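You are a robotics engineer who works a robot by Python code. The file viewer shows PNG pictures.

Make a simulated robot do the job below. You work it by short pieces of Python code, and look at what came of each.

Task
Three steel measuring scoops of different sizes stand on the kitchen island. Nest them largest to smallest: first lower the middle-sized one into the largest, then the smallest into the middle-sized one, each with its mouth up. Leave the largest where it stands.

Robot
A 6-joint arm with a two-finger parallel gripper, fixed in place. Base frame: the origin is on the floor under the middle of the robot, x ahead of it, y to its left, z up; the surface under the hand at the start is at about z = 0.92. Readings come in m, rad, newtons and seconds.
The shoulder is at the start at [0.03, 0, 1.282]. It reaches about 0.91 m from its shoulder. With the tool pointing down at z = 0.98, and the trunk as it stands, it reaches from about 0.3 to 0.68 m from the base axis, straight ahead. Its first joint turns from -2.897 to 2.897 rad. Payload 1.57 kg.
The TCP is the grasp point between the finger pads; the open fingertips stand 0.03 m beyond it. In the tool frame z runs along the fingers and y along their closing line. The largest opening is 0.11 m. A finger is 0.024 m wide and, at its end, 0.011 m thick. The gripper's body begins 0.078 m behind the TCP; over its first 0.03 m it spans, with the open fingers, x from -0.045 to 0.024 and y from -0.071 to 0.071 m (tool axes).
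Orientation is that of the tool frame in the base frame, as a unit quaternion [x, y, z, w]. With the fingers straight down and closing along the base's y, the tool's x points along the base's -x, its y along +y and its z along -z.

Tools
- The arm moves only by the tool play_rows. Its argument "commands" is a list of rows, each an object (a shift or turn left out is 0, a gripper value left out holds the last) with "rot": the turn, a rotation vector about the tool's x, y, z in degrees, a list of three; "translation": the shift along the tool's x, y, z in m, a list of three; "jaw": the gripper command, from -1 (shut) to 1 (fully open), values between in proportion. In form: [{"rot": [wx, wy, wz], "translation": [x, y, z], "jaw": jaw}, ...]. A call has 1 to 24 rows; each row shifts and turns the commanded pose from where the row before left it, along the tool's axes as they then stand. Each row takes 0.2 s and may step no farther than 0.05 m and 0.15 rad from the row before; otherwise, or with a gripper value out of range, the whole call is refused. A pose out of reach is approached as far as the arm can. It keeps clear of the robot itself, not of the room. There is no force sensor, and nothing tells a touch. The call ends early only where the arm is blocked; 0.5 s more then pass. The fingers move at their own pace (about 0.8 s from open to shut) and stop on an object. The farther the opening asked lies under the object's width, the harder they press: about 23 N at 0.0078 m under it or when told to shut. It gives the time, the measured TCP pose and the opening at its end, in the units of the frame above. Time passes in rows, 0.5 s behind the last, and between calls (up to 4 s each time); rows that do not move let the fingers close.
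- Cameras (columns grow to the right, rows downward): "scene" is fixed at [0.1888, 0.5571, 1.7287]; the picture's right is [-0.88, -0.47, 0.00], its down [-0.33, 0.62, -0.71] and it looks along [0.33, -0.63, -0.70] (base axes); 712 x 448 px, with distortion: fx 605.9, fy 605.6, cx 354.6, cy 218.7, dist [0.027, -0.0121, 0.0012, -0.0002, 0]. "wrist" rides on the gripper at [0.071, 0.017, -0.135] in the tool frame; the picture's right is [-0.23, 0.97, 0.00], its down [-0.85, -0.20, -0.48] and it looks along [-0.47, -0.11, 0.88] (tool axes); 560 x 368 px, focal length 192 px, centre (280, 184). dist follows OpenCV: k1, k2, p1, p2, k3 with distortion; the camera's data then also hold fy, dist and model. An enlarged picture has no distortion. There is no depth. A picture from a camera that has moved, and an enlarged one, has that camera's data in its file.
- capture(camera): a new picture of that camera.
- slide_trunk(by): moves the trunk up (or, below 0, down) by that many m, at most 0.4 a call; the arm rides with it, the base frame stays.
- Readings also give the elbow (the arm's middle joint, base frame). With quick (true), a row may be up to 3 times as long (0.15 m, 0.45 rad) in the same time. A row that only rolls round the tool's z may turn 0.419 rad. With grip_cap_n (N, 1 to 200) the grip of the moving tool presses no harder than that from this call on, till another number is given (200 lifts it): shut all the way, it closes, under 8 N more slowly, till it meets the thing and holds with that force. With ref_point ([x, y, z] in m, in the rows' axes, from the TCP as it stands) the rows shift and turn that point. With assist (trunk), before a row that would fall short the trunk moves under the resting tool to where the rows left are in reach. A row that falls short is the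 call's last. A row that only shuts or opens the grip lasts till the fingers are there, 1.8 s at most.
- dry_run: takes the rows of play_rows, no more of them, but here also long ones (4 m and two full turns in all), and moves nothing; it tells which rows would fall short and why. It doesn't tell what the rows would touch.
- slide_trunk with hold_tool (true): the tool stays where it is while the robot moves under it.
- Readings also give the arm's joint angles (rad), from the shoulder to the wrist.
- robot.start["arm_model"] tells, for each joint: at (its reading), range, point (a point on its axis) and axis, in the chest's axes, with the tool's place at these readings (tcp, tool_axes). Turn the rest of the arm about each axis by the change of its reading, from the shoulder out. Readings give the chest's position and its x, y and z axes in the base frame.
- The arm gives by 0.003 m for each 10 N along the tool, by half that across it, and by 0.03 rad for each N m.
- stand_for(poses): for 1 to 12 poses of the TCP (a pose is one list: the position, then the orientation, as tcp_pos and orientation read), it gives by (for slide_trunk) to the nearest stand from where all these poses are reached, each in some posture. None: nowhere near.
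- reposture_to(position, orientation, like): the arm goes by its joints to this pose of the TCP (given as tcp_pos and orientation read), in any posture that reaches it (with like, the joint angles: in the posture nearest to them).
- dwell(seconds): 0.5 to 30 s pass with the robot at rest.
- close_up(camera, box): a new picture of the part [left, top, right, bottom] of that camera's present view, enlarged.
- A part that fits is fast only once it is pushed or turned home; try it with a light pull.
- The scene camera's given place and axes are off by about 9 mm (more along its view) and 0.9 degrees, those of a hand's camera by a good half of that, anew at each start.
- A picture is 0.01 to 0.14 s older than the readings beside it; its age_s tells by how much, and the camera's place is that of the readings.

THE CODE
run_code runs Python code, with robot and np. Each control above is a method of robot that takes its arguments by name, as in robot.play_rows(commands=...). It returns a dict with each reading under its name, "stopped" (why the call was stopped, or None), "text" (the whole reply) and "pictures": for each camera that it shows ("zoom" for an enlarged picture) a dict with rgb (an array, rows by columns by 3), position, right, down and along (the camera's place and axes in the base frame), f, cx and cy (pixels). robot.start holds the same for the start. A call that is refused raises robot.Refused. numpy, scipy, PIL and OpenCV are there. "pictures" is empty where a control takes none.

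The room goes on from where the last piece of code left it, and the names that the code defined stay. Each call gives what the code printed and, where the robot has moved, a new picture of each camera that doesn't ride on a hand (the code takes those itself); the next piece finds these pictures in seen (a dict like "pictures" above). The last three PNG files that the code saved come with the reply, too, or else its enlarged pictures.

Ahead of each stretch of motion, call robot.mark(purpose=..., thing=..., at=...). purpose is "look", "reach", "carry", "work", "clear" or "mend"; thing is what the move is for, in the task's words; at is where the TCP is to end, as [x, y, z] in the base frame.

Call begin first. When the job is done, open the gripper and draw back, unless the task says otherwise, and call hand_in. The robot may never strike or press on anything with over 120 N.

Request:
begin()

```text
The code runs in /workdir/runs/start0.
clock: 0.0
tcp_pos: [0.4872, -0.1618, 1.2771]
orientation: [0.0, 1.0, 0.0, 0.0]
grip_width: 0.1098
joint angles: [0.339, 0.414, 0.0, 1.464, -0.436, 1.501, -0.773]
elbow: [0.1927, -0.0552, 1.5801]
trunk travel left (down, up): [-0.275, 0.315]
chest position: [-0.0009, 0.0006, 1.2812]
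chest axes: [[1.0, 0.0, 0.0], [0.0, 1.0, 0.0], [0.0, 0.0, 1.0]]
at 0 s; pictures: scene
```

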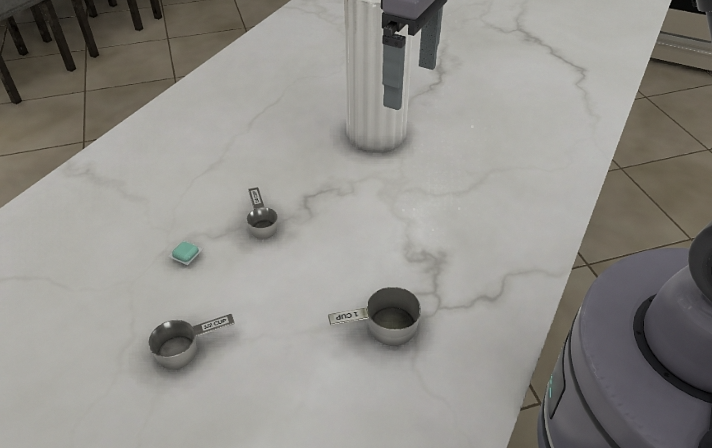

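```python
print(robot.start.keys())
print(robot.start['text'])
print(robot.start['arm_model'])
for k,v in robot.start['pictures'].items():
    print(k,{a:b for a,b in v.items() if a!='rgb'})
from PIL import Image
import cv2
def save(p,name,s=1):
    im=Image.fromarray(p['rgb'])
    if s!=1: im=im.resize((int(im.width*s),int(im.height*s)),Image.LANCZOS)
    im.save(name)
Z={}
for n,b in dict(big=[315,265,445,355],mid=[130,295,260,385],small=[205,175,320,250]).items():
    r=robot.close_up(camera='scene',box=b)
    Z[n]=r['pictures']['zoom']
    print(n,Z[n]['rgb'].shape,{a:b for a,b in Z[n].items() if a!='rgb'})
    save(Z[n],n+'.png')
```

```text
dict_keys(['stopped', 'text', 'clock', 'tcp_pos', 'orientation', 'grip_width', 'joint angles', 'elbow', 'trunk travel left (down, up)', 'chest position', 'chest axes', 'pictures', 'arm_model'])
clock: 0.0
tcp_pos: [0.4872, -0.1618, 1.2771]
orientation: [0.0, 1.0, 0.0, 0.0]
grip_width: 0.1098
joint angles: [0.339, 0.414, 0.0, 1.464, -0.436, 1.501, -0.773]
elbow: [0.1927, -0.0552, 1.5801]
trunk travel left (down, up): [-0.275, 0.315]
chest position: [-0.0009, 0.0006, 1.2812]
chest axes: [[1.0, 0.0, 0.0], [0.0, 1.0, 0.0], [0.0, 0.0, 1.0]]
{'at': [0.33807, 0.41382, 0.0, 1.46468, -0.43581, 1.50029, -0.7737], 'range': [[-2.86234, 2.86234], [-1.46608, 2.05949], [0.0, 0.0], [0.03491, 2.56563], [-2.86234, 2.86234], [-2.86234, 2.86234], [-3.00197, 3.00197]], 'point': [[0.03, 0.0, -0.1619], [0.03, 0.0, 0.0], [0.0691, -0.0137, 0.0943], [0.1917, -0.0568, 0.2996], [0.2933, -0.0925, 0.3037], [0.487, -0.1606, 0.2384], [0.487, -0.1606, 0.1684]], 'axis': [[0.0, 0.0, -1.0], [0.3316, 0.9434, 0.0], [0.0, 0.0, 0.0], [0.3316, 0.9434, 0.0], [0.8991, -0.316, -0.3028], [0.6056, 0.6192, -0.4999], [0.0003, 0.0002, -1.0]], 'slides': [False, False, False, False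, False, False, False], 'tcp': [0.4871, -0.1606, -0.0046], 'tool_axes': [[-1.0, 0.0005, -0.0003], [0.0005, 1.0, 0.0002], [0.0003, 0.0002, -1.0]]}
scene {'position': array([0.1888, 0.5571, 1.7287]), 'right': array([-0.8843, -0.4669,  0.    ]), 'down': array([-0.3288,  0.6228, -0.71  ]), 'along': array([ 0.3315, -0.6278, -0.7043]), 'f': 605.9, 'cx': 354.6, 'cy': 218.7, 'fy': 605.6, 'dist': array([ 0.027 , -0.0121,  0.0012, -0.0002,  0.    ]), 'model': 'radial', 'age_s': 0.045}
wrist {'position': array([ 0.4155, -0.144 ,  1.4112]), 'right': array([ 2.274e-01,  9.738e-01, -9.000e-04]), 'down': array([ 0.8552, -0.1992,  0.4786]), 'along': array([ 0.4659, -0.1096, -0.8781]), 'f': 191.9, 'cx': 280.0, 'cy': 184.0, 'age_s': 0.026}
big (449, 712, 3) {'position': array([0.1888, 0.5571, 1.7287]), 'right': array([-0.8843, -0.4669,  0.    ]), 'down': array([-0.3288,  0.6228, -0.71  ]), 'along': array([ 0.3315, -0.6278, -0.7043]), 'f': 3030.4, 'cx': 228.9, 'cy': -231.6, 'age_s': 0.045}
mid (449, 712, 3) {'position': array([0.1888, 0.5571, 1.7287]), 'right': array([-0.8843, -0.4669,  0.    ]), 'down': array([-0.3288,  0.6228, -0.71  ]), 'along': array([ 0.3315, -0.6278, -0.7043]), 'f': 3027.7, 'cx': 1150.2, 'cy': -379.5, 'age_s': 0.045}
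small (449, 712, 3) {'position': array([0.1888, 0.5571, 1.7287]), 'right': array([-0.8843, -0.4669,  0.    ]), 'down': array([-0.3288,  0.6228, -0.71  ]), 'along': array([ 0.3315, -0.6278, -0.7043]), 'f': 3625.9, 'cx': 906.1, 'cy': 261.7, 'age_s': 0.045}
at 0 s; pictures: big.png, mid.png, small.png
```

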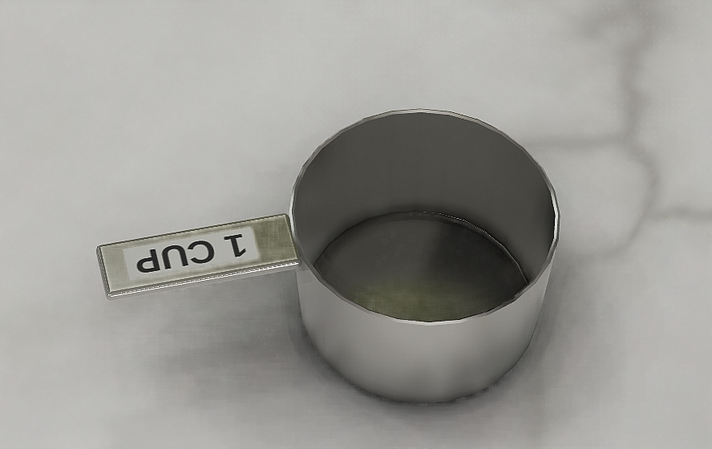

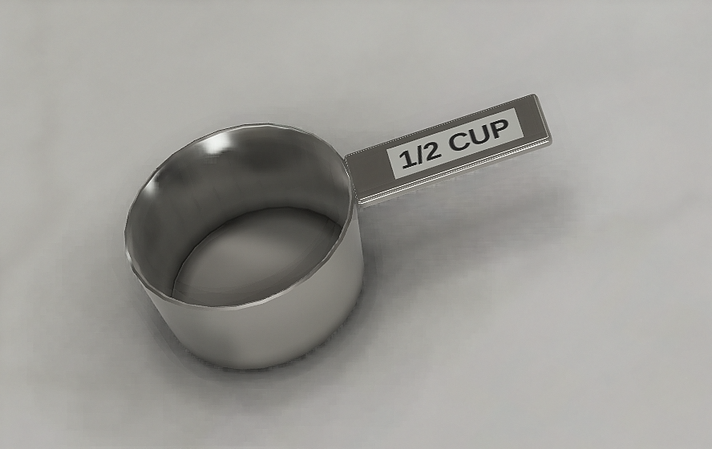

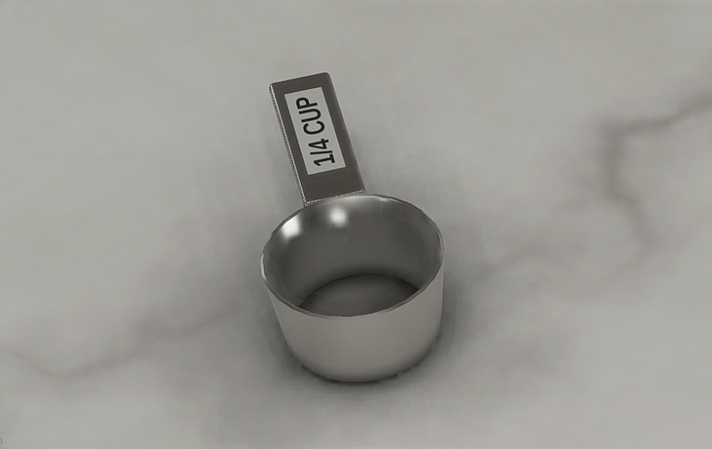

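```python
r=robot.capture(camera='wrist')
W0=r['pictures']['wrist']
save(W0,'w0.png',2)
S0=robot.start['pictures']['scene']
save(S0,'s0.png',2)
print(r['text'])
print({a:b for a,b in W0.items() if a!='rgb'})
```

```text
taken
{'position': array([ 0.4155, -0.144 ,  1.4112]), 'right': array([ 2.274e-01,  9.738e-01, -9.000e-04]), 'down': array([ 0.8552, -0.1992,  0.4786]), 'along': array([ 0.4659, -0.1096, -0.8781]), 'f': 191.9, 'cx': 280.0, 'cy': 184.0, 'age_s': 0.026}
at 0 s; pictures: w0.png, s0.png
```

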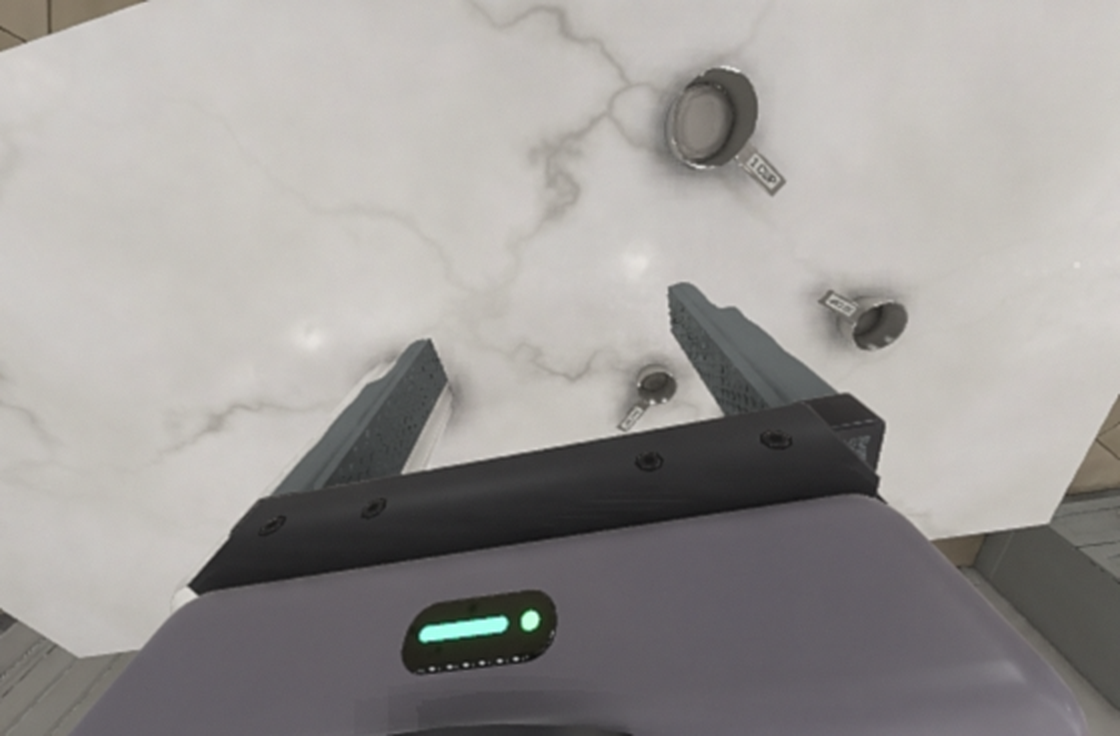

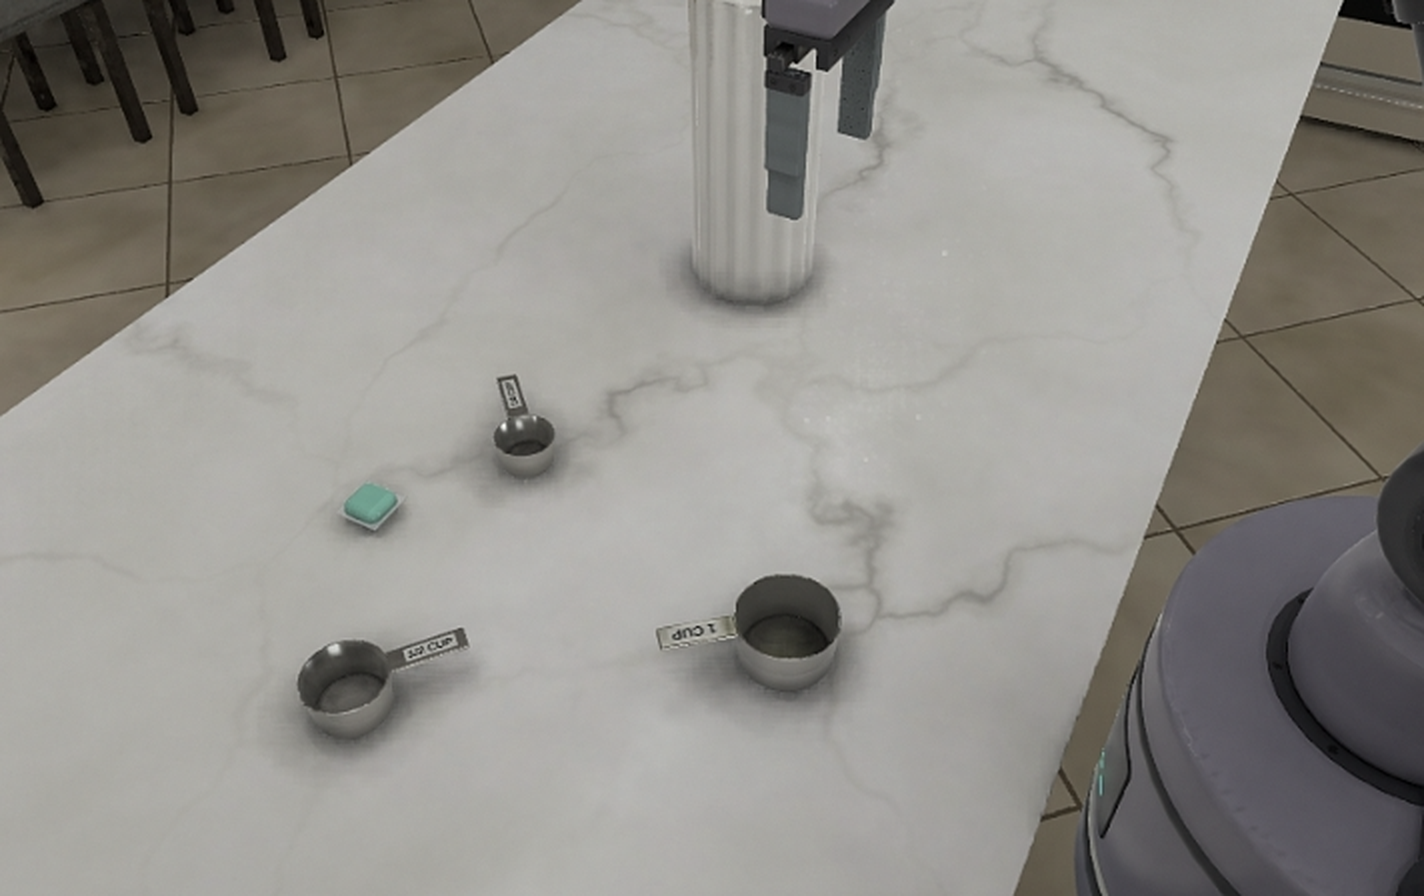

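```python
ZW={}
for n,b in dict(big=[315,25,415,105],mid=[390,130,480,190],small=[280,165,370,225]).items():
    r=robot.close_up(camera='wrist',box=b)
    ZW[n]=r['pictures']['zoom']
    print(n,ZW[n]['rgb'].shape,{a:b for a,b in ZW[n].items() if a!='rgb'})
    save(ZW[n],'w'+n+'.png',1.5)
```

```text
big (368, 560, 3) {'position': array([ 0.4155, -0.144 ,  1.4112]), 'right': array([ 2.274e-01,  9.738e-01, -9.000e-04]), 'down': array([ 0.8552, -0.1992,  0.4786]), 'along': array([ 0.4659, -0.1096, -0.8781]), 'f': 882.9, 'cx': -111.0, 'cy': 731.4, 'age_s': 0.026}
mid (368, 560, 3) {'position': array([ 0.4155, -0.144 ,  1.4112]), 'right': array([ 2.274e-01,  9.738e-01, -9.000e-04]), 'down': array([ 0.8552, -0.1992,  0.4786]), 'along': array([ 0.4659, -0.1096, -0.8781]), 'f': 1177.2, 'cx': -670.7, 'cy': 331.2, 'age_s': 0.026}
small (368, 560, 3) {'position': array([ 0.4155, -0.144 ,  1.4112]), 'right': array([ 2.274e-01,  9.738e-01, -9.000e-04]), 'down': array([ 0.8552, -0.1992,  0.4786]), 'along': array([ 0.4659, -0.1096, -0.8781]), 'f': 1177.2, 'cx': 4.0, 'cy': 116.5, 'age_s': 0.026}
at 0 s; pictures: wbig.png, wmid.png, wsmall.png
```

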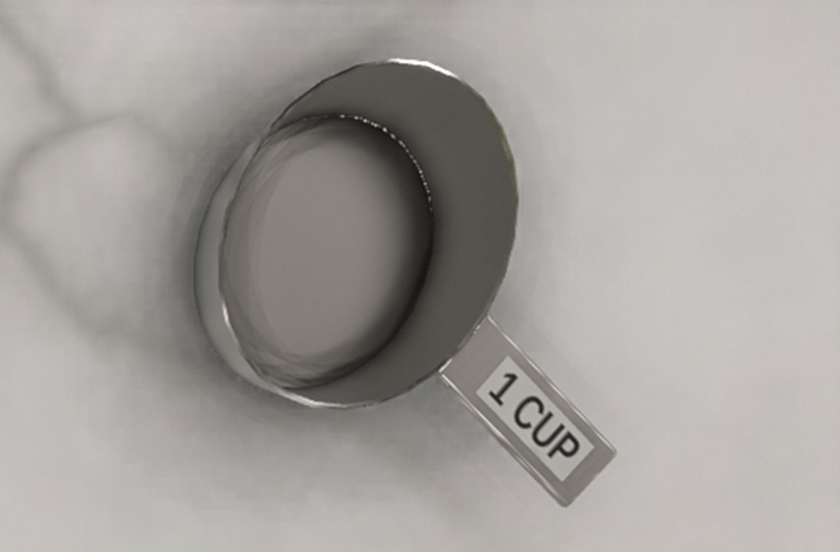

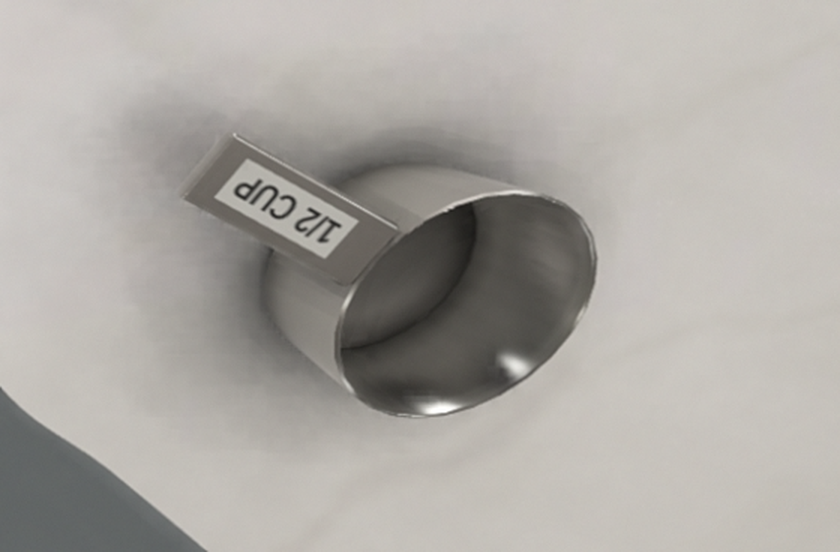

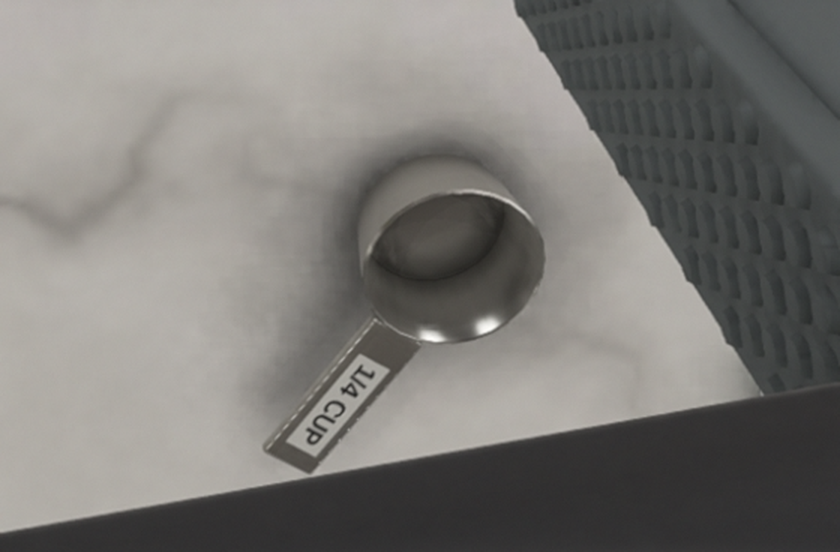

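```python
def ray(p,u,v,s=1):
    u=(u+0.5)/s-0.5; v=(v+0.5)/s-0.5
    if 'dist' in p:
        K=np.array([[p['f'],0,p['cx']],[0,p['fy'],p['cy']],[0,0,1]])
        x,y=cv2.undistortPoints(np.array([[[u,v]]],float),K,p['dist'])[0,0]
    else:
        x=(u-p['cx'])/p['f'];y=(v-p['cy'])/p['f']
    d=p['along']+x*p['right']+y*p['down']
    return np.array(p['position']),d/np.linalg.norm(d)
def onz(r,z):
    o,d=r; return o+d*(z-o[2])/d[2]
def tri(*rs):
    A=np.zeros((3,3));b=np.zeros(3)
    for o,d in rs:
        M=np.eye(3)-np.outer(d,d);A+=M;b+=M@o
    X=np.linalg.solve(A,b)
    return X,[np.linalg.norm(np.cross(X-o,d)) for o,d in rs]
def proj(p,X,s=1):
    X=np.atleast_2d(X)-p['position']
    x=X@p['right']/(X@p['along']);y=X@p['down']/(X@p['along'])
    if 'dist' in p:
        k1,k2,p1,p2,k3=p['dist'];r2=x*x+y*y;q=1+k1*r2+k2*r2*r2
        x,y=x*q+2*p1*x*y+p2*(r2+2*x*x),y*q+p1*(r2+2*y*y)+2*p2*x*y
    return (np.stack([x*p['f']+p['cx'],y*p.get('fy',p['f'])+p['cy']],1)+0.5)*s-0.5
np.set_printoptions(precision=4,suppress=True)
C={'big':[((98,246),(566,506)),((108,297),(617,452)),((287,213),(441,373)),((299,263),(488,317))],
'mid':[((535,94),(182,197)),((552,141),(235,133)),((345,156),(347,285)),((360,201),(399,232))],
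'small':[((271,83),(311,473)),((328,72),(264,448)),((305,203),(420,345)),((364,191),(376,319))]}
H={}
for n in C:
    H[n]=[]
    for a,b in C[n]:
        X,e=tri(ray(Z[n],*a),ray(ZW[n],*b,1.5));print(n,X,np.array(e));H[n].append(X)
    h=H[n]=np.array(H[n])
    d=h[:2].mean(0)-h[2:].mean(0)
    print(' w',np.linalg.norm(h[0]-h[1]),np.linalg.norm(h[2]-h[3]),'len',np.linalg.norm(d),'dir',np.degrees(np.arctan2(d[1],d[0])),d)
RS={'big':[(292,215),(305,165),(345,127),(420,109),(490,127),(535,160),(559,215),(548,262),(505,303),(430,323),(365,310),(315,273)],
'mid':[(125,235),(137,195),(180,151),(262,123),(320,138),(356,190),(340,245),(290,290),(225,308),(165,298),(135,272)],
'small':[(261,263),(272,232),(305,206),(365,194),(415,204),(443,245),(428,285),(390,308),(340,318),(295,308),(270,288)]}
RW={'big':[(400,59),(460,77),(505,130),(518,200),(503,285),(445,365),(385,400),(330,407),(265,385),(227,330),(220,260),(240,185),(280,117),(340,73)],
'mid':[(510,191),(565,203),(597,260),(580,320),(520,382),(430,417),(365,405),(336,350),(350,295),(400,237),(455,203)],
'small':[(460,190),(510,200),(545,255),(530,300),(490,333),(445,343),(395,332),(362,275),(380,232),(415,202)]}
from scipy.optimize import least_squares
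def circ(P):
    A=np.c_[2*P[:,:2],np.ones(len(P))];s=np.linalg.lstsq(A,(P[:,:2]**2).sum(1),rcond=None)[0]
    r=np.sqrt(s[2]+s[0]**2+s[1]**2)
    return s[:2],r,np.std(np.linalg.norm(P[:,:2]-s[:2],axis=1))
for n in C:
    z=H[n][2:,2].mean()
    print(n,z,circ(np.array([onz(ray(Z[n],*a),z) for a in RS[n]])),circ(np.array([onz(ray(ZW[n],*a,1.5),z) for a in RW[n]])))
```

```text
big [0.4978 0.0721 0.9516] [0.006 0.006]
big [0.4856 0.0873 0.9511] [0.006 0.006]
big [0.4508 0.0338 0.9521] [0.0061 0.0061]
big [0.4391 0.0483 0.9504] [0.006 0.006]
 w 0.019515445468747252 0.01870233765262434 len 0.0605960726873268 dir 39.596948811851206 [0.0467 0.0386 0.0001]
mid [0.6392 0.1362 0.9432] [0.0065 0.0065]
mid [0.6236 0.1487 0.9431] [0.0064 0.0064]
mid [0.677  0.1835 0.9435] [0.006 0.006]
mid [0.6627 0.1949 0.944 ] [0.0067 0.0067]
 w 0.01987481793034559 0.018287906746054336 len 0.060546456094386615 dir -129.42404986553709 [-0.0384 -0.0468 -0.0006]
small [ 0.792  -0.129   0.9375] [0.0072 0.0072]
small [ 0.7789 -0.1427  0.9367] [0.0071 0.0071]
small [ 0.7504 -0.0876  0.9361] [0.0069 0.0069]
small [ 0.7365 -0.1002  0.9369] [0.0071 0.0071]
 w 0.018912257297464742 0.018724278281807328 len 0.059373179861110716 dir -44.95048611022551 [ 0.042  -0.0419  0.0006]
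big 0.9512567752500191 (array([0.4063, 0.0122]), np.float64(0.042080100210032834), np.float64(0.0002922845907320992)) (array([0.418 , 0.0154]), np.float64(0.04296693226243999), np.float64(0.00048799309704677994))
mid 0.9437557262760673 (array([0.6844, 0.217 ]), np.float64(0.03418437447717923), np.float64(0.00041902765664002673)) (array([0.6989, 0.2193]), np.float64(0.03454137245884981), np.float64(0.0002455503173320726))
small 0.9364641626129855 (array([ 0.7154, -0.0716]), np.float64(0.02787883952663813), np.float64(0.00037055165924284027)) (array([ 0.7321, -0.0736]), np.float64(0.028417633266207058), np.float64(0.0002474217745151307))
at 0 s; pictures: none, as the robot has not moved
```

```python
from scipy.spatial.transform import Rotation as Rot
from PIL import ImageDraw
T0=np.array(robot.start['tcp_pos']);R0=Rot.from_quat(robot.start['orientation'])
def overlay(p,pts,name,s=1,lines=None):
    im=Image.fromarray(p['rgb']).resize((int(p['rgb'].shape[1]*s),int(p['rgb'].shape[0]*s)),Image.LANCZOS)
    d=ImageDraw.Draw(im)
    for u,v in proj(p,pts,s): d.ellipse([u-1.5,v-1.5,u+1.5,v+1.5],fill=(255,0,0))
    im.save(name)
tips=np.array([[x,sy*y,0.03] for sy in(-1,1) for x in(-.012,.012) for y in(0.0549,0.0659)])
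tw=T0+R0.apply(tips)
FS=robot.close_up(camera='scene',box=[350,15,480,115])['pictures']['zoom']
FL=robot.close_up(camera='wrist',box=[160,150,260,220])['pictures']['zoom']
FR=robot.close_up(camera='wrist',box=[305,125,405,195])['pictures']['zoom']
overlay(FS,tw,'fs.png',1.5);overlay(FL,tw,'fl.png',1.5);overlay(FR,tw,'fr.png',1.5)
print(tips);print(proj(FS,tw,1.5));print(proj(FL,tw,1.5));print(proj(FR,tw,1.5))
```

```text
[[-0.012  -0.0549  0.03  ]
 [-0.012  -0.0659  0.03  ]
 [ 0.012  -0.0549  0.03  ]
 [ 0.012  -0.0659  0.03  ]
 [-0.012   0.0549  0.03  ]
 [-0.012   0.0659  0.03  ]
 [ 0.012   0.0549  0.03  ]
 [ 0.012   0.0659  0.03  ]]
[[509.4764 306.6833]
 [529.1221 284.5896]
 [607.1489 332.5417]
 [626.2355 310.0657]
 [296.0626 546.6901]
 [272.7793 572.8747]
 [399.6516 576.887 ]
 [376.9964 603.5654]]
[[ 563.3427  327.9066]
 [ 481.5759  344.7835]
 [ 491.9993  158.8987]
 [ 405.6585  177.9429]
 [1439.8837  146.9859]
 [1534.2357  127.5114]
 [1421.8194  -46.1923]
 [1522.3718  -68.3712]]
[[-580.1073  525.1566]
 [-661.8741  542.0335]
 [-651.4507  356.1487]
 [-737.7915  375.1929]
 [ 296.4337  344.2359]
 [ 390.7857  324.7614]
 [ 278.3694  151.0577]
 [ 378.9218  128.8788]]
at 0 s; pictures: fs.png, fl.png, fr.png
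```

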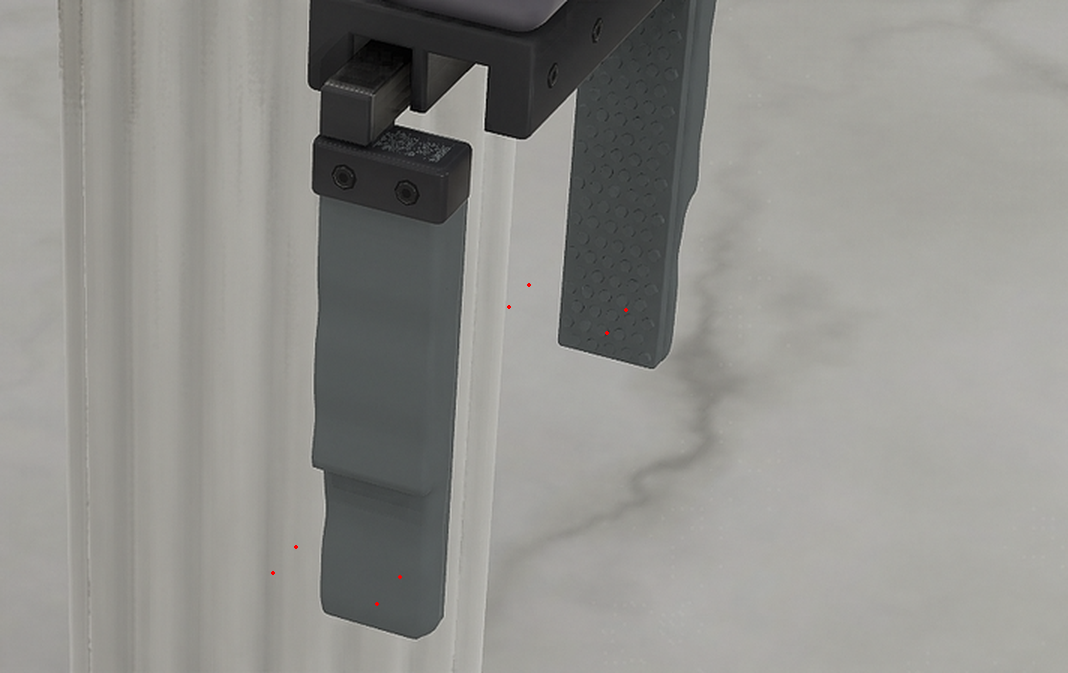

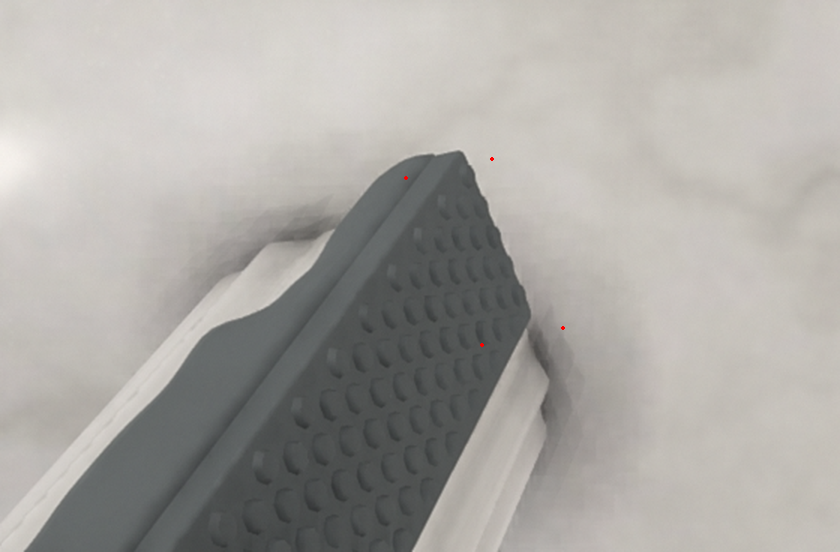

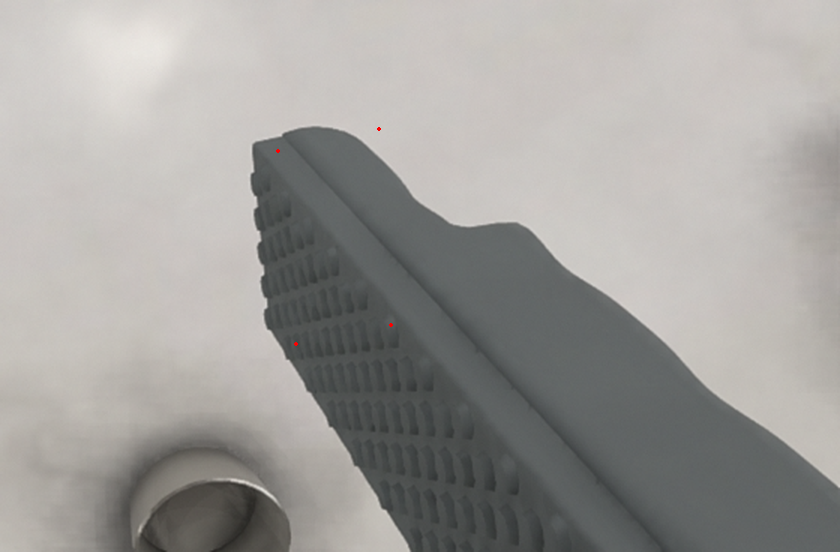

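```python
def ortho(p,z=0.92,x0=0.25,x1=1.0,y0=-0.6,y1=0.4,res=0.001):
    xs=np.arange(x0,x1,res);ys=np.arange(y0,y1,res)
    X,Y=np.meshgrid(xs,ys,indexing='ij')
    P=np.stack([X.ravel(),Y.ravel(),np.full(X.size,z)],1)
    uv=proj(p,P).reshape(X.shape+(2,)).astype(np.float32)
    uv[(((P-p['position'])@p['along'])<0.01).reshape(X.shape)]=-10
    return cv2.remap(p['rgb'],uv[...,0],uv[...,1],cv2.INTER_CUBIC)
oS=ortho(S0);oW=ortho(W0)
Image.fromarray(oS).save('os.png');Image.fromarray(oW).save('ow.png')
def hp(im):
    g=cv2.cvtColor(im,cv2.COLOR_RGB2GRAY).astype(np.float32)
    return cv2.GaussianBlur(g,(0,0),2)-cv2.GaussianBlur(g,(0,0),10)
def match(a,b,pts,h=35,s=35):
    a=hp(a);b=hp(b);out=[]
    for i,j in pts:
        if min(i,j)<h+s or i+h+s>=a.shape[0] or j+h+s>=a.shape[1]: continue
        t=a[i-h:i+h+1,j-h:j+h+1];w=b[i-h-s:i+h+s+1,j-h-s:j+h+s+1]
        c=cv2.matchTemplate(w,t,cv2.TM_CCOEFF_NORMED);k=np.unravel_index(c.argmax(),c.shape)
        if 0<k[0]<2*s and 0<k[1]<2*s:
            f=lambda m,z,p:0.5*(m-p)/(m-2*z+p)
            di=k[0]-s+f(c[k[0]-1,k[1]],c[k],c[k[0]+1,k[1]]);dj=k[1]-s+f(c[k[0],k[1]-1],c[k],c[k[0],k[1]+1])
            out.append((i,j,di,dj,c.max(),t.std()))
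    return np.array(out)
M=match(oS,oW,[(i,j) for i in range(70,680,40) for j in range(70,930,40)])
print(M[(M[:,4]>0.8)].round(2))
```

```text
[[ 70.   470.    17.06 -14.93   0.94   2.54]
 [110.   190.    16.5  -16.49   0.88   1.29]
 [110.   230.    16.05 -16.78   0.88   1.1 ]
 [110.   430.    15.57 -15.64   0.95   2.4 ]
 [110.   470.    15.48 -15.66   0.98   3.7 ]
 [110.   510.    15.66 -15.68   0.94   4.95]
 [150.   190.    16.17 -16.3    0.92   1.49]
 [150.   230.    16.03 -16.45   0.95   1.88]
 [150.   270.    16.07 -16.19   0.91   1.85]
 [150.   430.    15.42 -15.57   0.97   3.46]
 [150.   470.    15.34 -15.85   0.99   4.87]
 [190.   230.    15.69 -16.51   0.81   1.38]
 [190.   270.    15.72 -16.93   0.86   2.08]
 [190.   430.    15.46 -15.51   0.94   3.45]
 [190.   470.    15.28 -16.01   0.96   4.25]
 [230.   430.    16.42 -16.72   0.91   2.54]
 [230.   470.    15.77 -16.88   0.92   2.36]
 [230.   550.   -30.08 -31.14   0.83   9.68]
 [270.   310.    15.11 -17.32   0.83   1.56]
 [270.   390.    14.2  -15.91   0.82   1.73]
 [310.   310.    15.7  -17.82   0.9    1.59]
 [310.   350.    15.21 -17.46   0.91   1.62]
 [350.   310.    15.79 -17.92   0.9    1.82]
 [350.   350.    15.64 -18.54   0.95   2.41]
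 [350.   390.    15.72 -18.71   0.94   2.32]
 [350.   870.    12.77 -29.78   0.85   1.43]
 [390.   310.    14.99 -19.     0.83   1.41]
 [390.   350.    15.49 -18.71   0.94   2.42]
 [390.   390.    15.13 -18.71   0.96   3.6 ]
 [390.   430.    15.07 -18.41   0.96   3.72]
 [390.   470.    14.74 -17.8    0.92   3.08]
 [390.   510.    12.64 -16.24   0.81   2.17]
 [430.   270.    30.87 -13.55   0.81   4.64]
 [430.   350.    14.43 -19.32   0.8    1.32]
 [430.   390.    14.83 -18.87   0.96   3.42]
 [430.   430.    14.99 -18.6    0.97   4.68]
 [470.   430.    13.83 -18.89   0.85   1.87]]
at 0 s; pictures: os.png, ow.png
```

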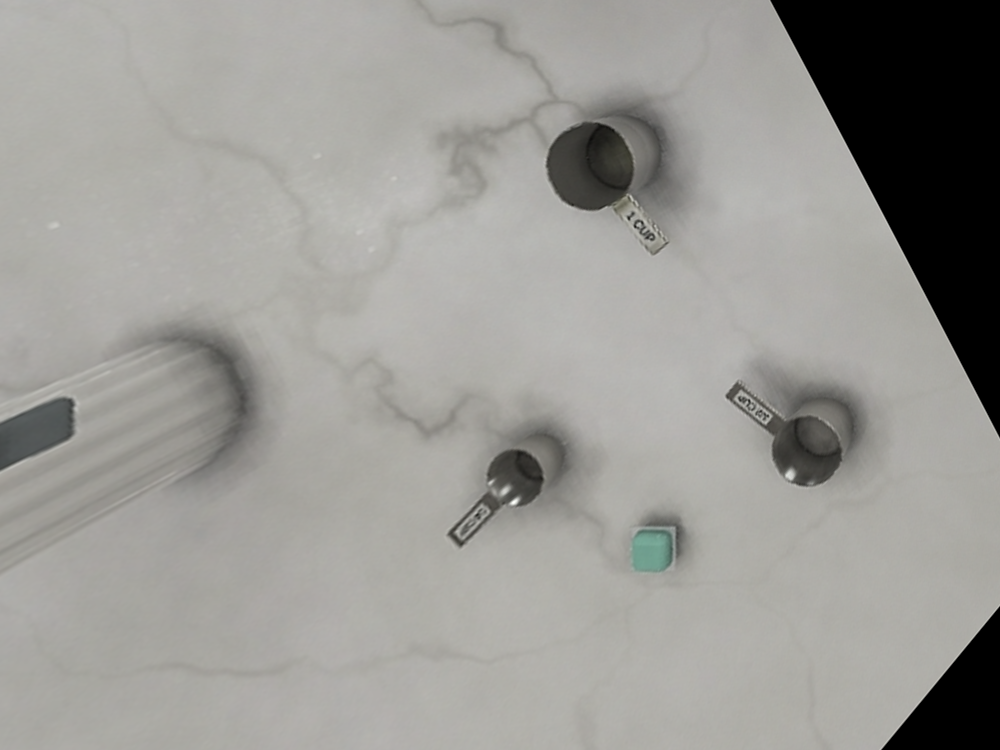

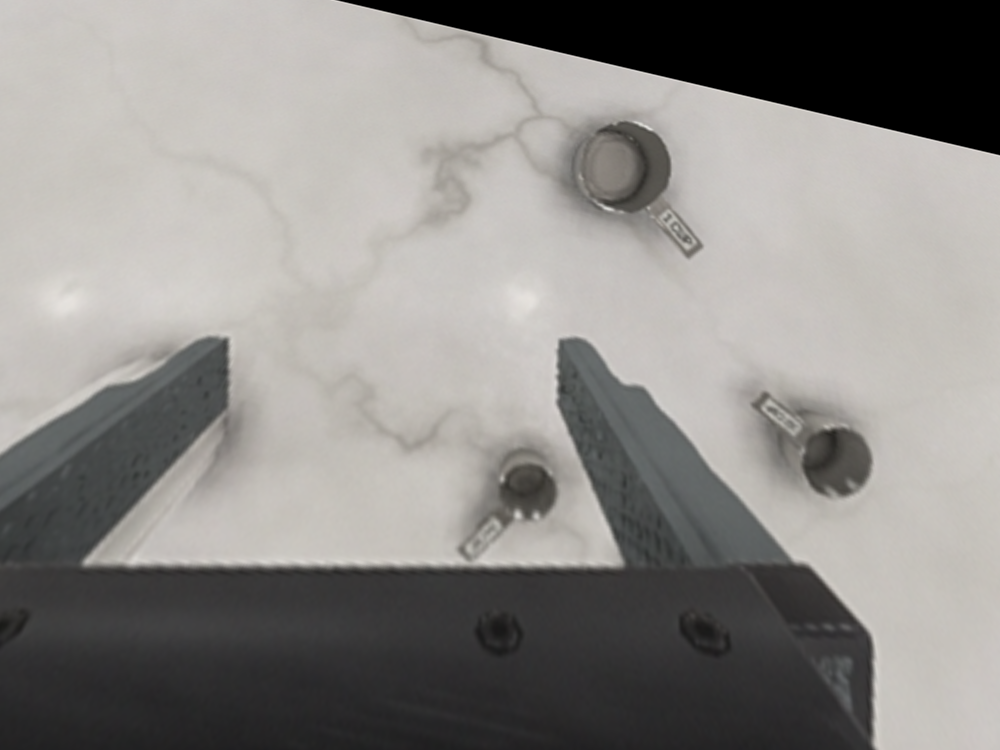

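```python
good=M[(M[:,4]>0.87)&(abs(M[:,2]-15.3)<1.5)&(M[:,3]<-14)&(M[:,3]>-20)]
TEX=[]
for i,j,di,dj,_,_ in good:
    a=proj(S0,[0.25+i*.001,-0.6+j*.001,.92])[0];b=proj(W0,[0.25+(i+di)*.001,-0.6+(j+dj)*.001,.92])[0]
    TEX.append((S0,a,W0,b))
def corr(p,c):
    # c: 6 numbers in the camera's own axes
    A=np.stack([p['right'],p['down'],p['along']],1)
    B=A@Rot.from_rotvec(c[3:]).as_matrix()
    q=dict(p);q['position']=p['position']+A@c[:3];q['right'],q['down'],q['along']=B.T
    return q
isS=lambda p: abs(p['position'][2]-1.7287)<1e-3 and abs(p['position'][1]-0.5571)<1e-3
names=['big','mid','small']
BS={'big':[(430,402),(370,390),(325,360),(490,388),(525,350)],'mid':[(245,369),(200,357),(300,357),(345,322)],'small':[(350,381),(310,371),(400,372),(428,347)]}
BW={'big':[(195,280),(203,215),(207,340)],'mid':[(400,164),(350,177),(265,280),(272,318)],'small':[(440,155),(395,168),(370,195),(480,168)]}
# observations: (kind,name,picture,scale,data)
OBS=[]
for n in names:
    OBS+=[('rim',n,Z[n],1,RS[n]),('rim',n,ZW[n],1.5,RW[n]),('bot',n,Z[n],1,BS[n]),('bot',n,ZW[n],1.5,BW[n]),
          ('han',n,Z[n],1,[c[0] for c in C[n]]),('han',n,ZW[n],1.5,[c[1] for c in C[n]])]
def tipsW(T,R,g,w): return T+R.apply([[-w,-g,.03],[w,-g,.03],[-w,g,.03],[w,g,.03]])
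def unpack(x):
    return x[:6],x[6:12],x[12],{n:x[13+8*i:21+8*i] for i,n in enumerate(names)},x[37:40]
def hcorn(s,z0):
    cx,cy,R,h,rb,yaw,L,w=s
    d=np.array([np.cos(yaw),np.sin(yaw),0]);l=np.array([-d[1],d[0],0]);c=np.array([cx,cy,z0+h])
    return c,d,l
SG={'big':-1,'mid':1,'small':1}
def resid(x):
    cs,cw,z0,S,fg=unpack(x)
    K=lambda p:corr(p,cs if isS(p) else cw)
    r=[cs[:3]/[.005,.005,.008],cs[3:]/.009,cw[:3]/.003,cw[3:]/.005,[(z0-.92)/.003],[(fg[0]-.0012)/.0007,(fg[1]-.0115)/.0005,fg[2]/.001]]
    for p,a,q,b in TEX:
        r.append((onz(ray(K(p),*a),z0)-onz(ray(K(q),*b),z0))[:2]/.0007)
    for kind,n,p,s,dat in OBS:
        k=K(p);cx,cy,R,h,rb,yaw,L,w=S[n]
        if kind=='rim':
            P=np.array([onz(ray(k,*a,s),z0+h) for a in dat]);r.append((np.linalg.norm(P[:,:2]-[cx,cy],axis=1)-R)/.0006)
        elif kind=='bot':
            P=np.array([onz(ray(k,*a,s),z0) for a in dat]);r.append((np.linalg.norm(P[:,:2]-[cx,cy],axis=1)-rb)/.001)
        else:
            c,d,l=hcorn(S[n],z0);l=l*SG[n]
            P=np.array([onz(ray(k,*a,s),z0+h) for a in dat])
            Q=np.array([c+d*L+l*w/2,c+d*L-l*w/2,c+d*R+l*w/2,c+d*R-l*w/2])
            E=(P-Q)
            r.append(E@l/.0007);r.append((E@d)[:2]/.0007)
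    t=tipsW(T0,R0,0.0549+fg[0],fg[1])+R0.apply([0,0,fg[2]])
    r.append((proj(K(FL),t[:2],1.5)-[[530,318],[461,151]]).ravel()/3)
    r.append((proj(K(FR),t[2:],1.5)-[[272,331],[254,143]]).ravel()/3)
    r.append((proj(K(FS),t[:2],1.5)-[[558,345],[656,369]]).ravel()/4)
    return np.concatenate([np.ravel(a) for a in r])
x0=np.r_[np.zeros(12),.92, .41,.014,.042,.05,.038,np.radians(39.6),.1,.019, .69,.218,.034,.04,.03,np.radians(-129.4),.094,.019, .72,-.07,.028,.032,.025,np.radians(-45),.088,.019, .001,.0115,0]
def solve(x0):
    sol=least_squares(resid,x0,x_scale=.001,loss='soft_l1')
    cs,cw,z0,S,fg=unpack(sol.x)
    sd=np.sqrt(np.diag(np.linalg.inv(sol.jac.T@sol.jac)))
    print('rms',np.sqrt(np.mean(sol.fun**2)),'max',abs(sol.fun).max());print(cs,cw,z0,sd[12],fg)
    for i,n in enumerate(names): print(n,S[n],np.degrees(S[n][5]),'sd',sd[13+8*i:17+8*i])
    return sol
sol=solve(x0);print(sol.fun[-12:])
```

```text
rms 0.6797522417583551 max 2.1328615374079214
[-0.0076 -0.0026  0.0123  0.0102 -0.0025  0.0032] [ 0.0034  0.0007 -0.0005 -0.0031  0.0005 -0.0024] 0.9180093689231332 0.0030013296467560876 [ 0.0007  0.0117 -0.0001]
big [0.4196 0.0126 0.0415 0.0485 0.0372 0.6999 0.101  0.0188] 40.100302987123435 sd [0.0013 0.0016 0.0004 0.0007]
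mid [ 0.6927  0.212   0.0336  0.0401  0.0284 -2.2556  0.0935  0.0186] -129.235859810973 sd [0.0025 0.0031 0.0003 0.0009]
small [ 0.7246 -0.0723  0.0276  0.0341  0.0213 -0.7787  0.0861  0.0184] -44.61388973261312 sd [0.0024 0.0013 0.0003 0.0007]
[ 0.1064 -0.6754 -0.5571  0.0982  0.1987  0.2635  0.0521  0.1142 -0.2523
  0.0337 -0.584   0.2825]
at 0 s; pictures: none, as the robot has not moved
```

```python
def toolR(yaw,tilt=0):
    # yaw: heading of tool x (deg); tilt>0: fingers lean toward -tool x (wrist on the +x side)
    a=np.radians(yaw);x=np.array([np.cos(a),np.sin(a),0]);z=np.array([0,0,-1.]);y=np.cross(z,x)
    return Rot.from_matrix(np.stack([x,y,z],1))*Rot.from_rotvec([0,-np.radians(tilt),0])
def rows_for(P0,Q0,poses,jaws=None):
    rows=[];P,Q=np.array(P0),Q0
    for i,(p,q) in enumerate(poses):
        r=dict(translation=[float(v) for v in Q.inv().apply(np.array(p)-P)],rot=[float(v) for v in (Q.inv()*q).as_rotvec(degrees=True)])
        if jaws is not None and jaws[i] is not None: r['jaw']=float(jaws[i])
        rows.append(r);P,Q=np.array(p),q
    return rows
cs,cw,z0,S,fg=unpack(sol.x)
def gpose(c,yawh,dist,zh,flip,tilt,deep=0.013):
    d=np.array([np.cos(np.radians(yawh)),np.sin(np.radians(yawh)),0])
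    g=np.array([c[0],c[1],zh])+d*dist
    Q=toolR(yawh+(180 if flip else 0),tilt)
    return g-Q.apply([0,0,0.03-deep]),Q
pl=lambda P,Q:[float(v) for v in list(P)+list(Q.as_quat())]
print(toolR(180,30).apply([0,0,1]))
for t in (0,10,15):
    P,Q=gpose(S['mid'],-129.2,.068,.957,False,t)
    print('mid',t,P,robot.stand_for(poses=[pl(P,Q),pl(P+[0,0,.08],Q)])['text'])
    print(robot.dry_run(commands=rows_for(T0,R0,[(P+[0,0,.08],Q),(P,Q)]))['text'])
for t in (15,20,25,30,35,40):
    P,Q=gpose(S['small'],-44.6,.066,.951,True,t)
    print('small',t,P,robot.stand_for(poses=[pl(P,Q),pl(P+[0,0,.06],Q)])['text'])
    print(robot.dry_run(commands=rows_for(T0,R0,[(P+[0,0,.06],Q),(P,Q)]))['text'])
```

```text
[ 0.5   -0.    -0.866]
mid 0 [0.6498 0.1593 0.974 ] by: None
every row is in reach
mid 10 [0.6479 0.157  0.9737] by: 0.0
every row is in reach
mid 15 [0.647  0.1559 0.9734] by: 0.0
every row is in reach
small 15 [ 0.7684 -0.1155  0.9674] by: None
would fall short: row 1, 2 (row 1: the arm is stretched; short by 0.052 m and 0.122 rad; no clear posture reaches the last pose from here; it does with the tool turned by [0.0, -0.506, 0.087] rad about the base axes; with assist the robot looks for a place from which the rows are in reach)
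small 20 [ 0.7674 -0.1146  0.967 ] by: None
would fall short: row 1, 2 (row 1: the arm is stretched; short by 0.024 m and 0.052 rad; no clear posture reaches the last pose from here; it does with the tool turned by [-0.017, -0.506, 0.122] rad about the base axes; with assist the robot looks for a place from which the rows are in reach)
small 25 [ 0.7664 -0.1136  0.9664] by: None
would fall short: row 2 (row 2: the arm is stretched; short by 0.04 m and 0.0 rad; the last pose is in reach with the trunk moved by -0.05 m; with assist the robot looks for a place from which the rows are in reach)
small 30 [ 0.7655 -0.1127  0.9657] by: None
every row is in reach
small 35 [ 0.7646 -0.1118  0.9649] by: None
every row is in reach
small 40 [ 0.7638 -0.111   0.964 ] by: -0.1
every row is in reach
at 0 s; pictures: scene
```

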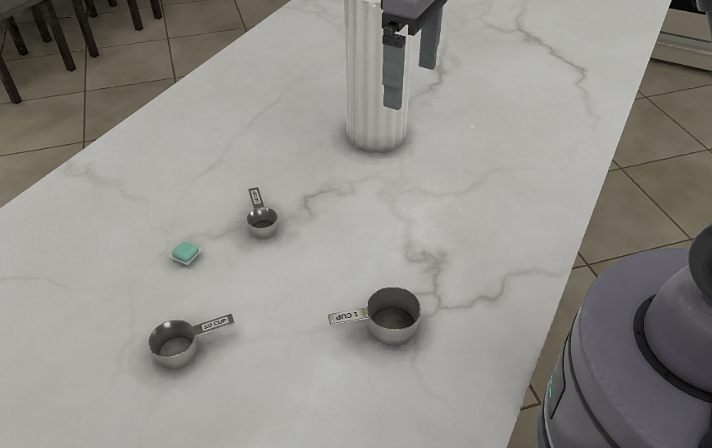

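```python
from scipy.spatial.transform import Slerp
from scipy.interpolate import PchipInterpolator
cur=dict(P=T0.copy(),Q=R0,jaw=1.0)
def plan(way,vmax=0.042,wmax=0.12,nmin=2,ease=0.3,start=None):
    P0,Q0=start or (cur['P'],cur['Q'])
    Ps=np.array([P0]+[w[0] for w in way]);Qs=[Q0]+[w[1] for w in way]
    seg=[max(np.linalg.norm(Ps[i+1]-Ps[i])/vmax,(Qs[i].inv()*Qs[i+1]).magnitude()/wmax,1e-3) for i in range(len(way))]
    s=np.r_[0,np.cumsum(seg)]
    fp=PchipInterpolator(s,Ps);fq=PchipInterpolator(s,np.array([(Q0.inv()*q).as_rotvec() for q in Qs]))
    n=max(nmin,int(np.ceil(s[-1]/(1-ease))))
    while True:
        t=np.linspace(0,1,2001);v=np.clip(np.minimum(t,1-t)/ease,0,1);u=np.cumsum(v);u=(u-u[0])/(u[-1]-u[0])
        uu=np.interp(np.arange(1,n+1)/n,t,u)*s[-1]
        poses=[(fp(a),Q0*Rot.from_rotvec(fq(a))) for a in uu]
        rows=rows_for(P0,Q0,poses)
        if max(np.linalg.norm(r['translation']) for r in rows)<0.049 and max(np.linalg.norm(r['rot']) for r in rows)<8.4: return poses,rows
        n+=1
def go(way,jaw=None,jaw_at=0,extra=[],kw={},**k):
    poses,rows=plan(way,**k)
    if jaw is not None: rows[min(jaw_at,len(rows)-1)]['jaw']=float(jaw)
    rows=rows+extra
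    d=robot.dry_run(commands=rows)['text']
    if 'every row' not in d: print('NOT RUN',d);return None
    r=robot.play_rows(commands=rows,**kw)
    cur['P'],cur['Q']=np.array(way[-1][0]),way[-1][1]
    print(len(rows),'rows');print(r['text'])
    print('err',np.array(r['tcp_pos'])-cur['P'],(cur['Q'].inv()*Rot.from_quat(r['orientation'])).as_rotvec(degrees=True))
    return r
# check of the later poses
Pm,Qm=gpose(S['mid'],-129.2,.068,.957,False,10)
Pb,Qb=gpose(S['big'],-129.2,.066,.972,False,2)
Ps_,Qs_=gpose(S['small'],-44.6,.066,.951,True,36)
Pc,Qc=gpose(S['big'],-44.6,.066,.974,True,44)
up=lambda P,h:P+np.array([0,0,h])
print(robot.dry_run(commands=rows_for(T0,R0,[(up(Pm,.06),Qm),(Pm,Qm),(up(Pm,.08),Qm),(up(Pb,.06),Qm),(Pb,Qb),(up(Pb,.08),Qb),(up(Ps_,.06),Qs_),(Ps_,Qs_),(up(Ps_,.08),Qs_),(up(Pc,.06),Qs_),(Pc,Qc),(up(Pc,.15),Qc)]))['text'])
Ph=Pm-Qm.apply([0,0,.06])
robot.mark(purpose='reach',thing='middle-sized scoop',at=[float(v) for v in Pm])
r=go([(Ph,Qm)],jaw=-0.05,jaw_at=3)
W1=robot.capture(camera='wrist')['pictures']['wrist'];T1=np.array(r['tcp_pos']);R1=Rot.from_quat(r['orientation'])
save(W1,'w1.png',2)
```

```text
every row is in reach
15 rows
clock: 3.5
tcp_pos: [0.6403, 0.1493, 1.0326]
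orientation: [-0.427, 0.9, 0.037, 0.078]
grip_width: 0.0523
joint angles: [-0.197, 1.044, 0.0, 1.134, -0.112, 0.974, -1.04]
elbow: [0.3401, 0.0635, 1.4219]
joints allow a turn about the tool's z of: [4.014, -1.92]
trunk travel left (down, up): [-0.275, 0.315]
chest position: [-0.0008, 0.0006, 1.2812]
chest axes: [[1.0, 0.0, -0.0001], [0.0, 1.0, 0.0], [0.0001, 0.0, 1.0]]
err [-0.001   0.0003 -0.0002] [0.007  0.0938 0.0359]
at 4 s; pictures: scene, w1.png
```

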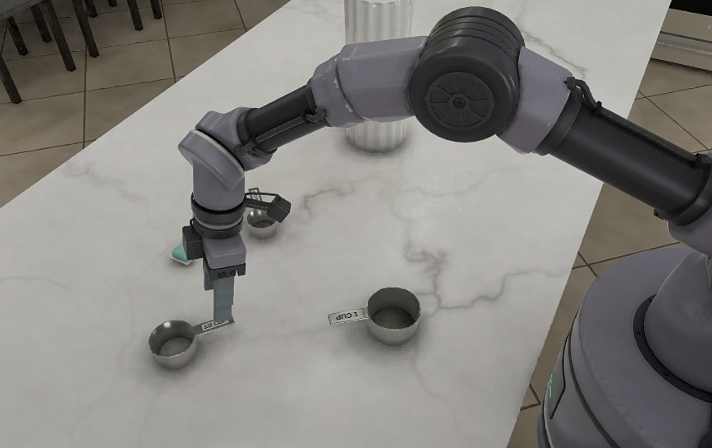

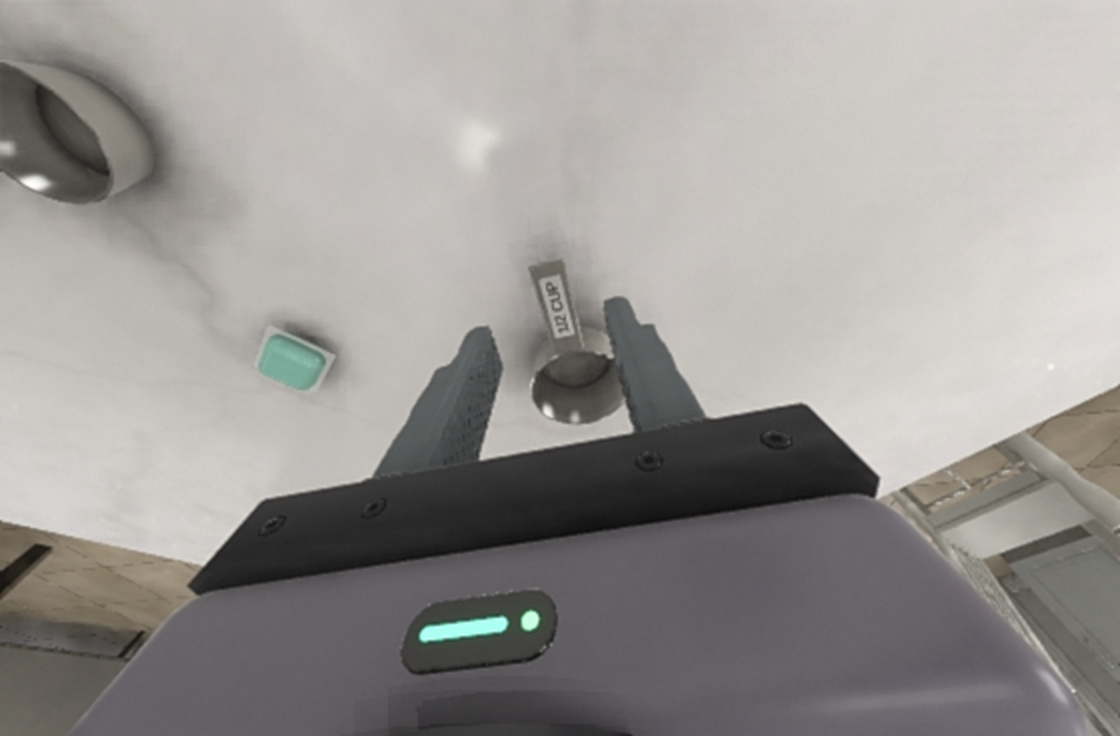

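```python
cs,cw,z0,S,fg=unpack(sol.x)
K=lambda p:corr(p,cs if isS(p) else cw)
def model_pts(s,z0):
    c,d,l=hcorn(s,z0);a=np.linspace(0,2*np.pi,24,endpoint=False);e=np.stack([np.cos(a),np.sin(a),0*a],1)
    R,h,rb,L,w=s[2],s[3],s[4],s[6],s[7]
    return np.vstack([c+R*e,c+rb*e[::2]-[0,0,h],[c+d*L+l*w/2,c+d*L-l*w/2,c+d*R+l*w/2,c+d*R-l*w/2]])
def tipsN(T,R,gw): return tipsW(T,R,gw/2+fg[0],fg[1])+R.apply([0,0,fg[2]])
W1z=robot.close_up(camera='wrist',box=[210,120,350,220])['pictures']['zoom']
S1z=robot.close_up(camera='scene',box=[135,285,265,375])['pictures']['zoom']
W1s=robot.close_up(camera='wrist',box=[0,20,140,112])['pictures']['zoom']
allp=np.vstack([model_pts(S['mid'],z0),tipsN(T1,R1,.0523)])
overlay(K(W1z),allp,'a.png',2);overlay(K(S1z),allp,'b.png',1.5);overlay(K(W1s),model_pts(S['small'],z0),'c.png',1.5)
print(proj(K(W1z),allp[-8:],2));print(proj(K(S1z),allp[-8:],1.5))
```

```text
[[439.5062  87.6818]
 [564.2956  58.7907]
 [534.5581 411.3022]
 [641.068  389.5555]
 [365.5109 458.647 ]
 [311.794  297.9186]
 [766.9502 377.0973]
 [737.1773 205.6259]]
[[767.5803 215.3462]
 [790.7117 282.6028]
 [481.8553 308.2921]
 [501.5724 378.0128]
 [575.0292  56.659 ]
 [690.2479  34.3183]
 [638.2087 256.5875]
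 [757.3842 231.2871]]
at 4 s; pictures: a.png, b.png, c.png
```

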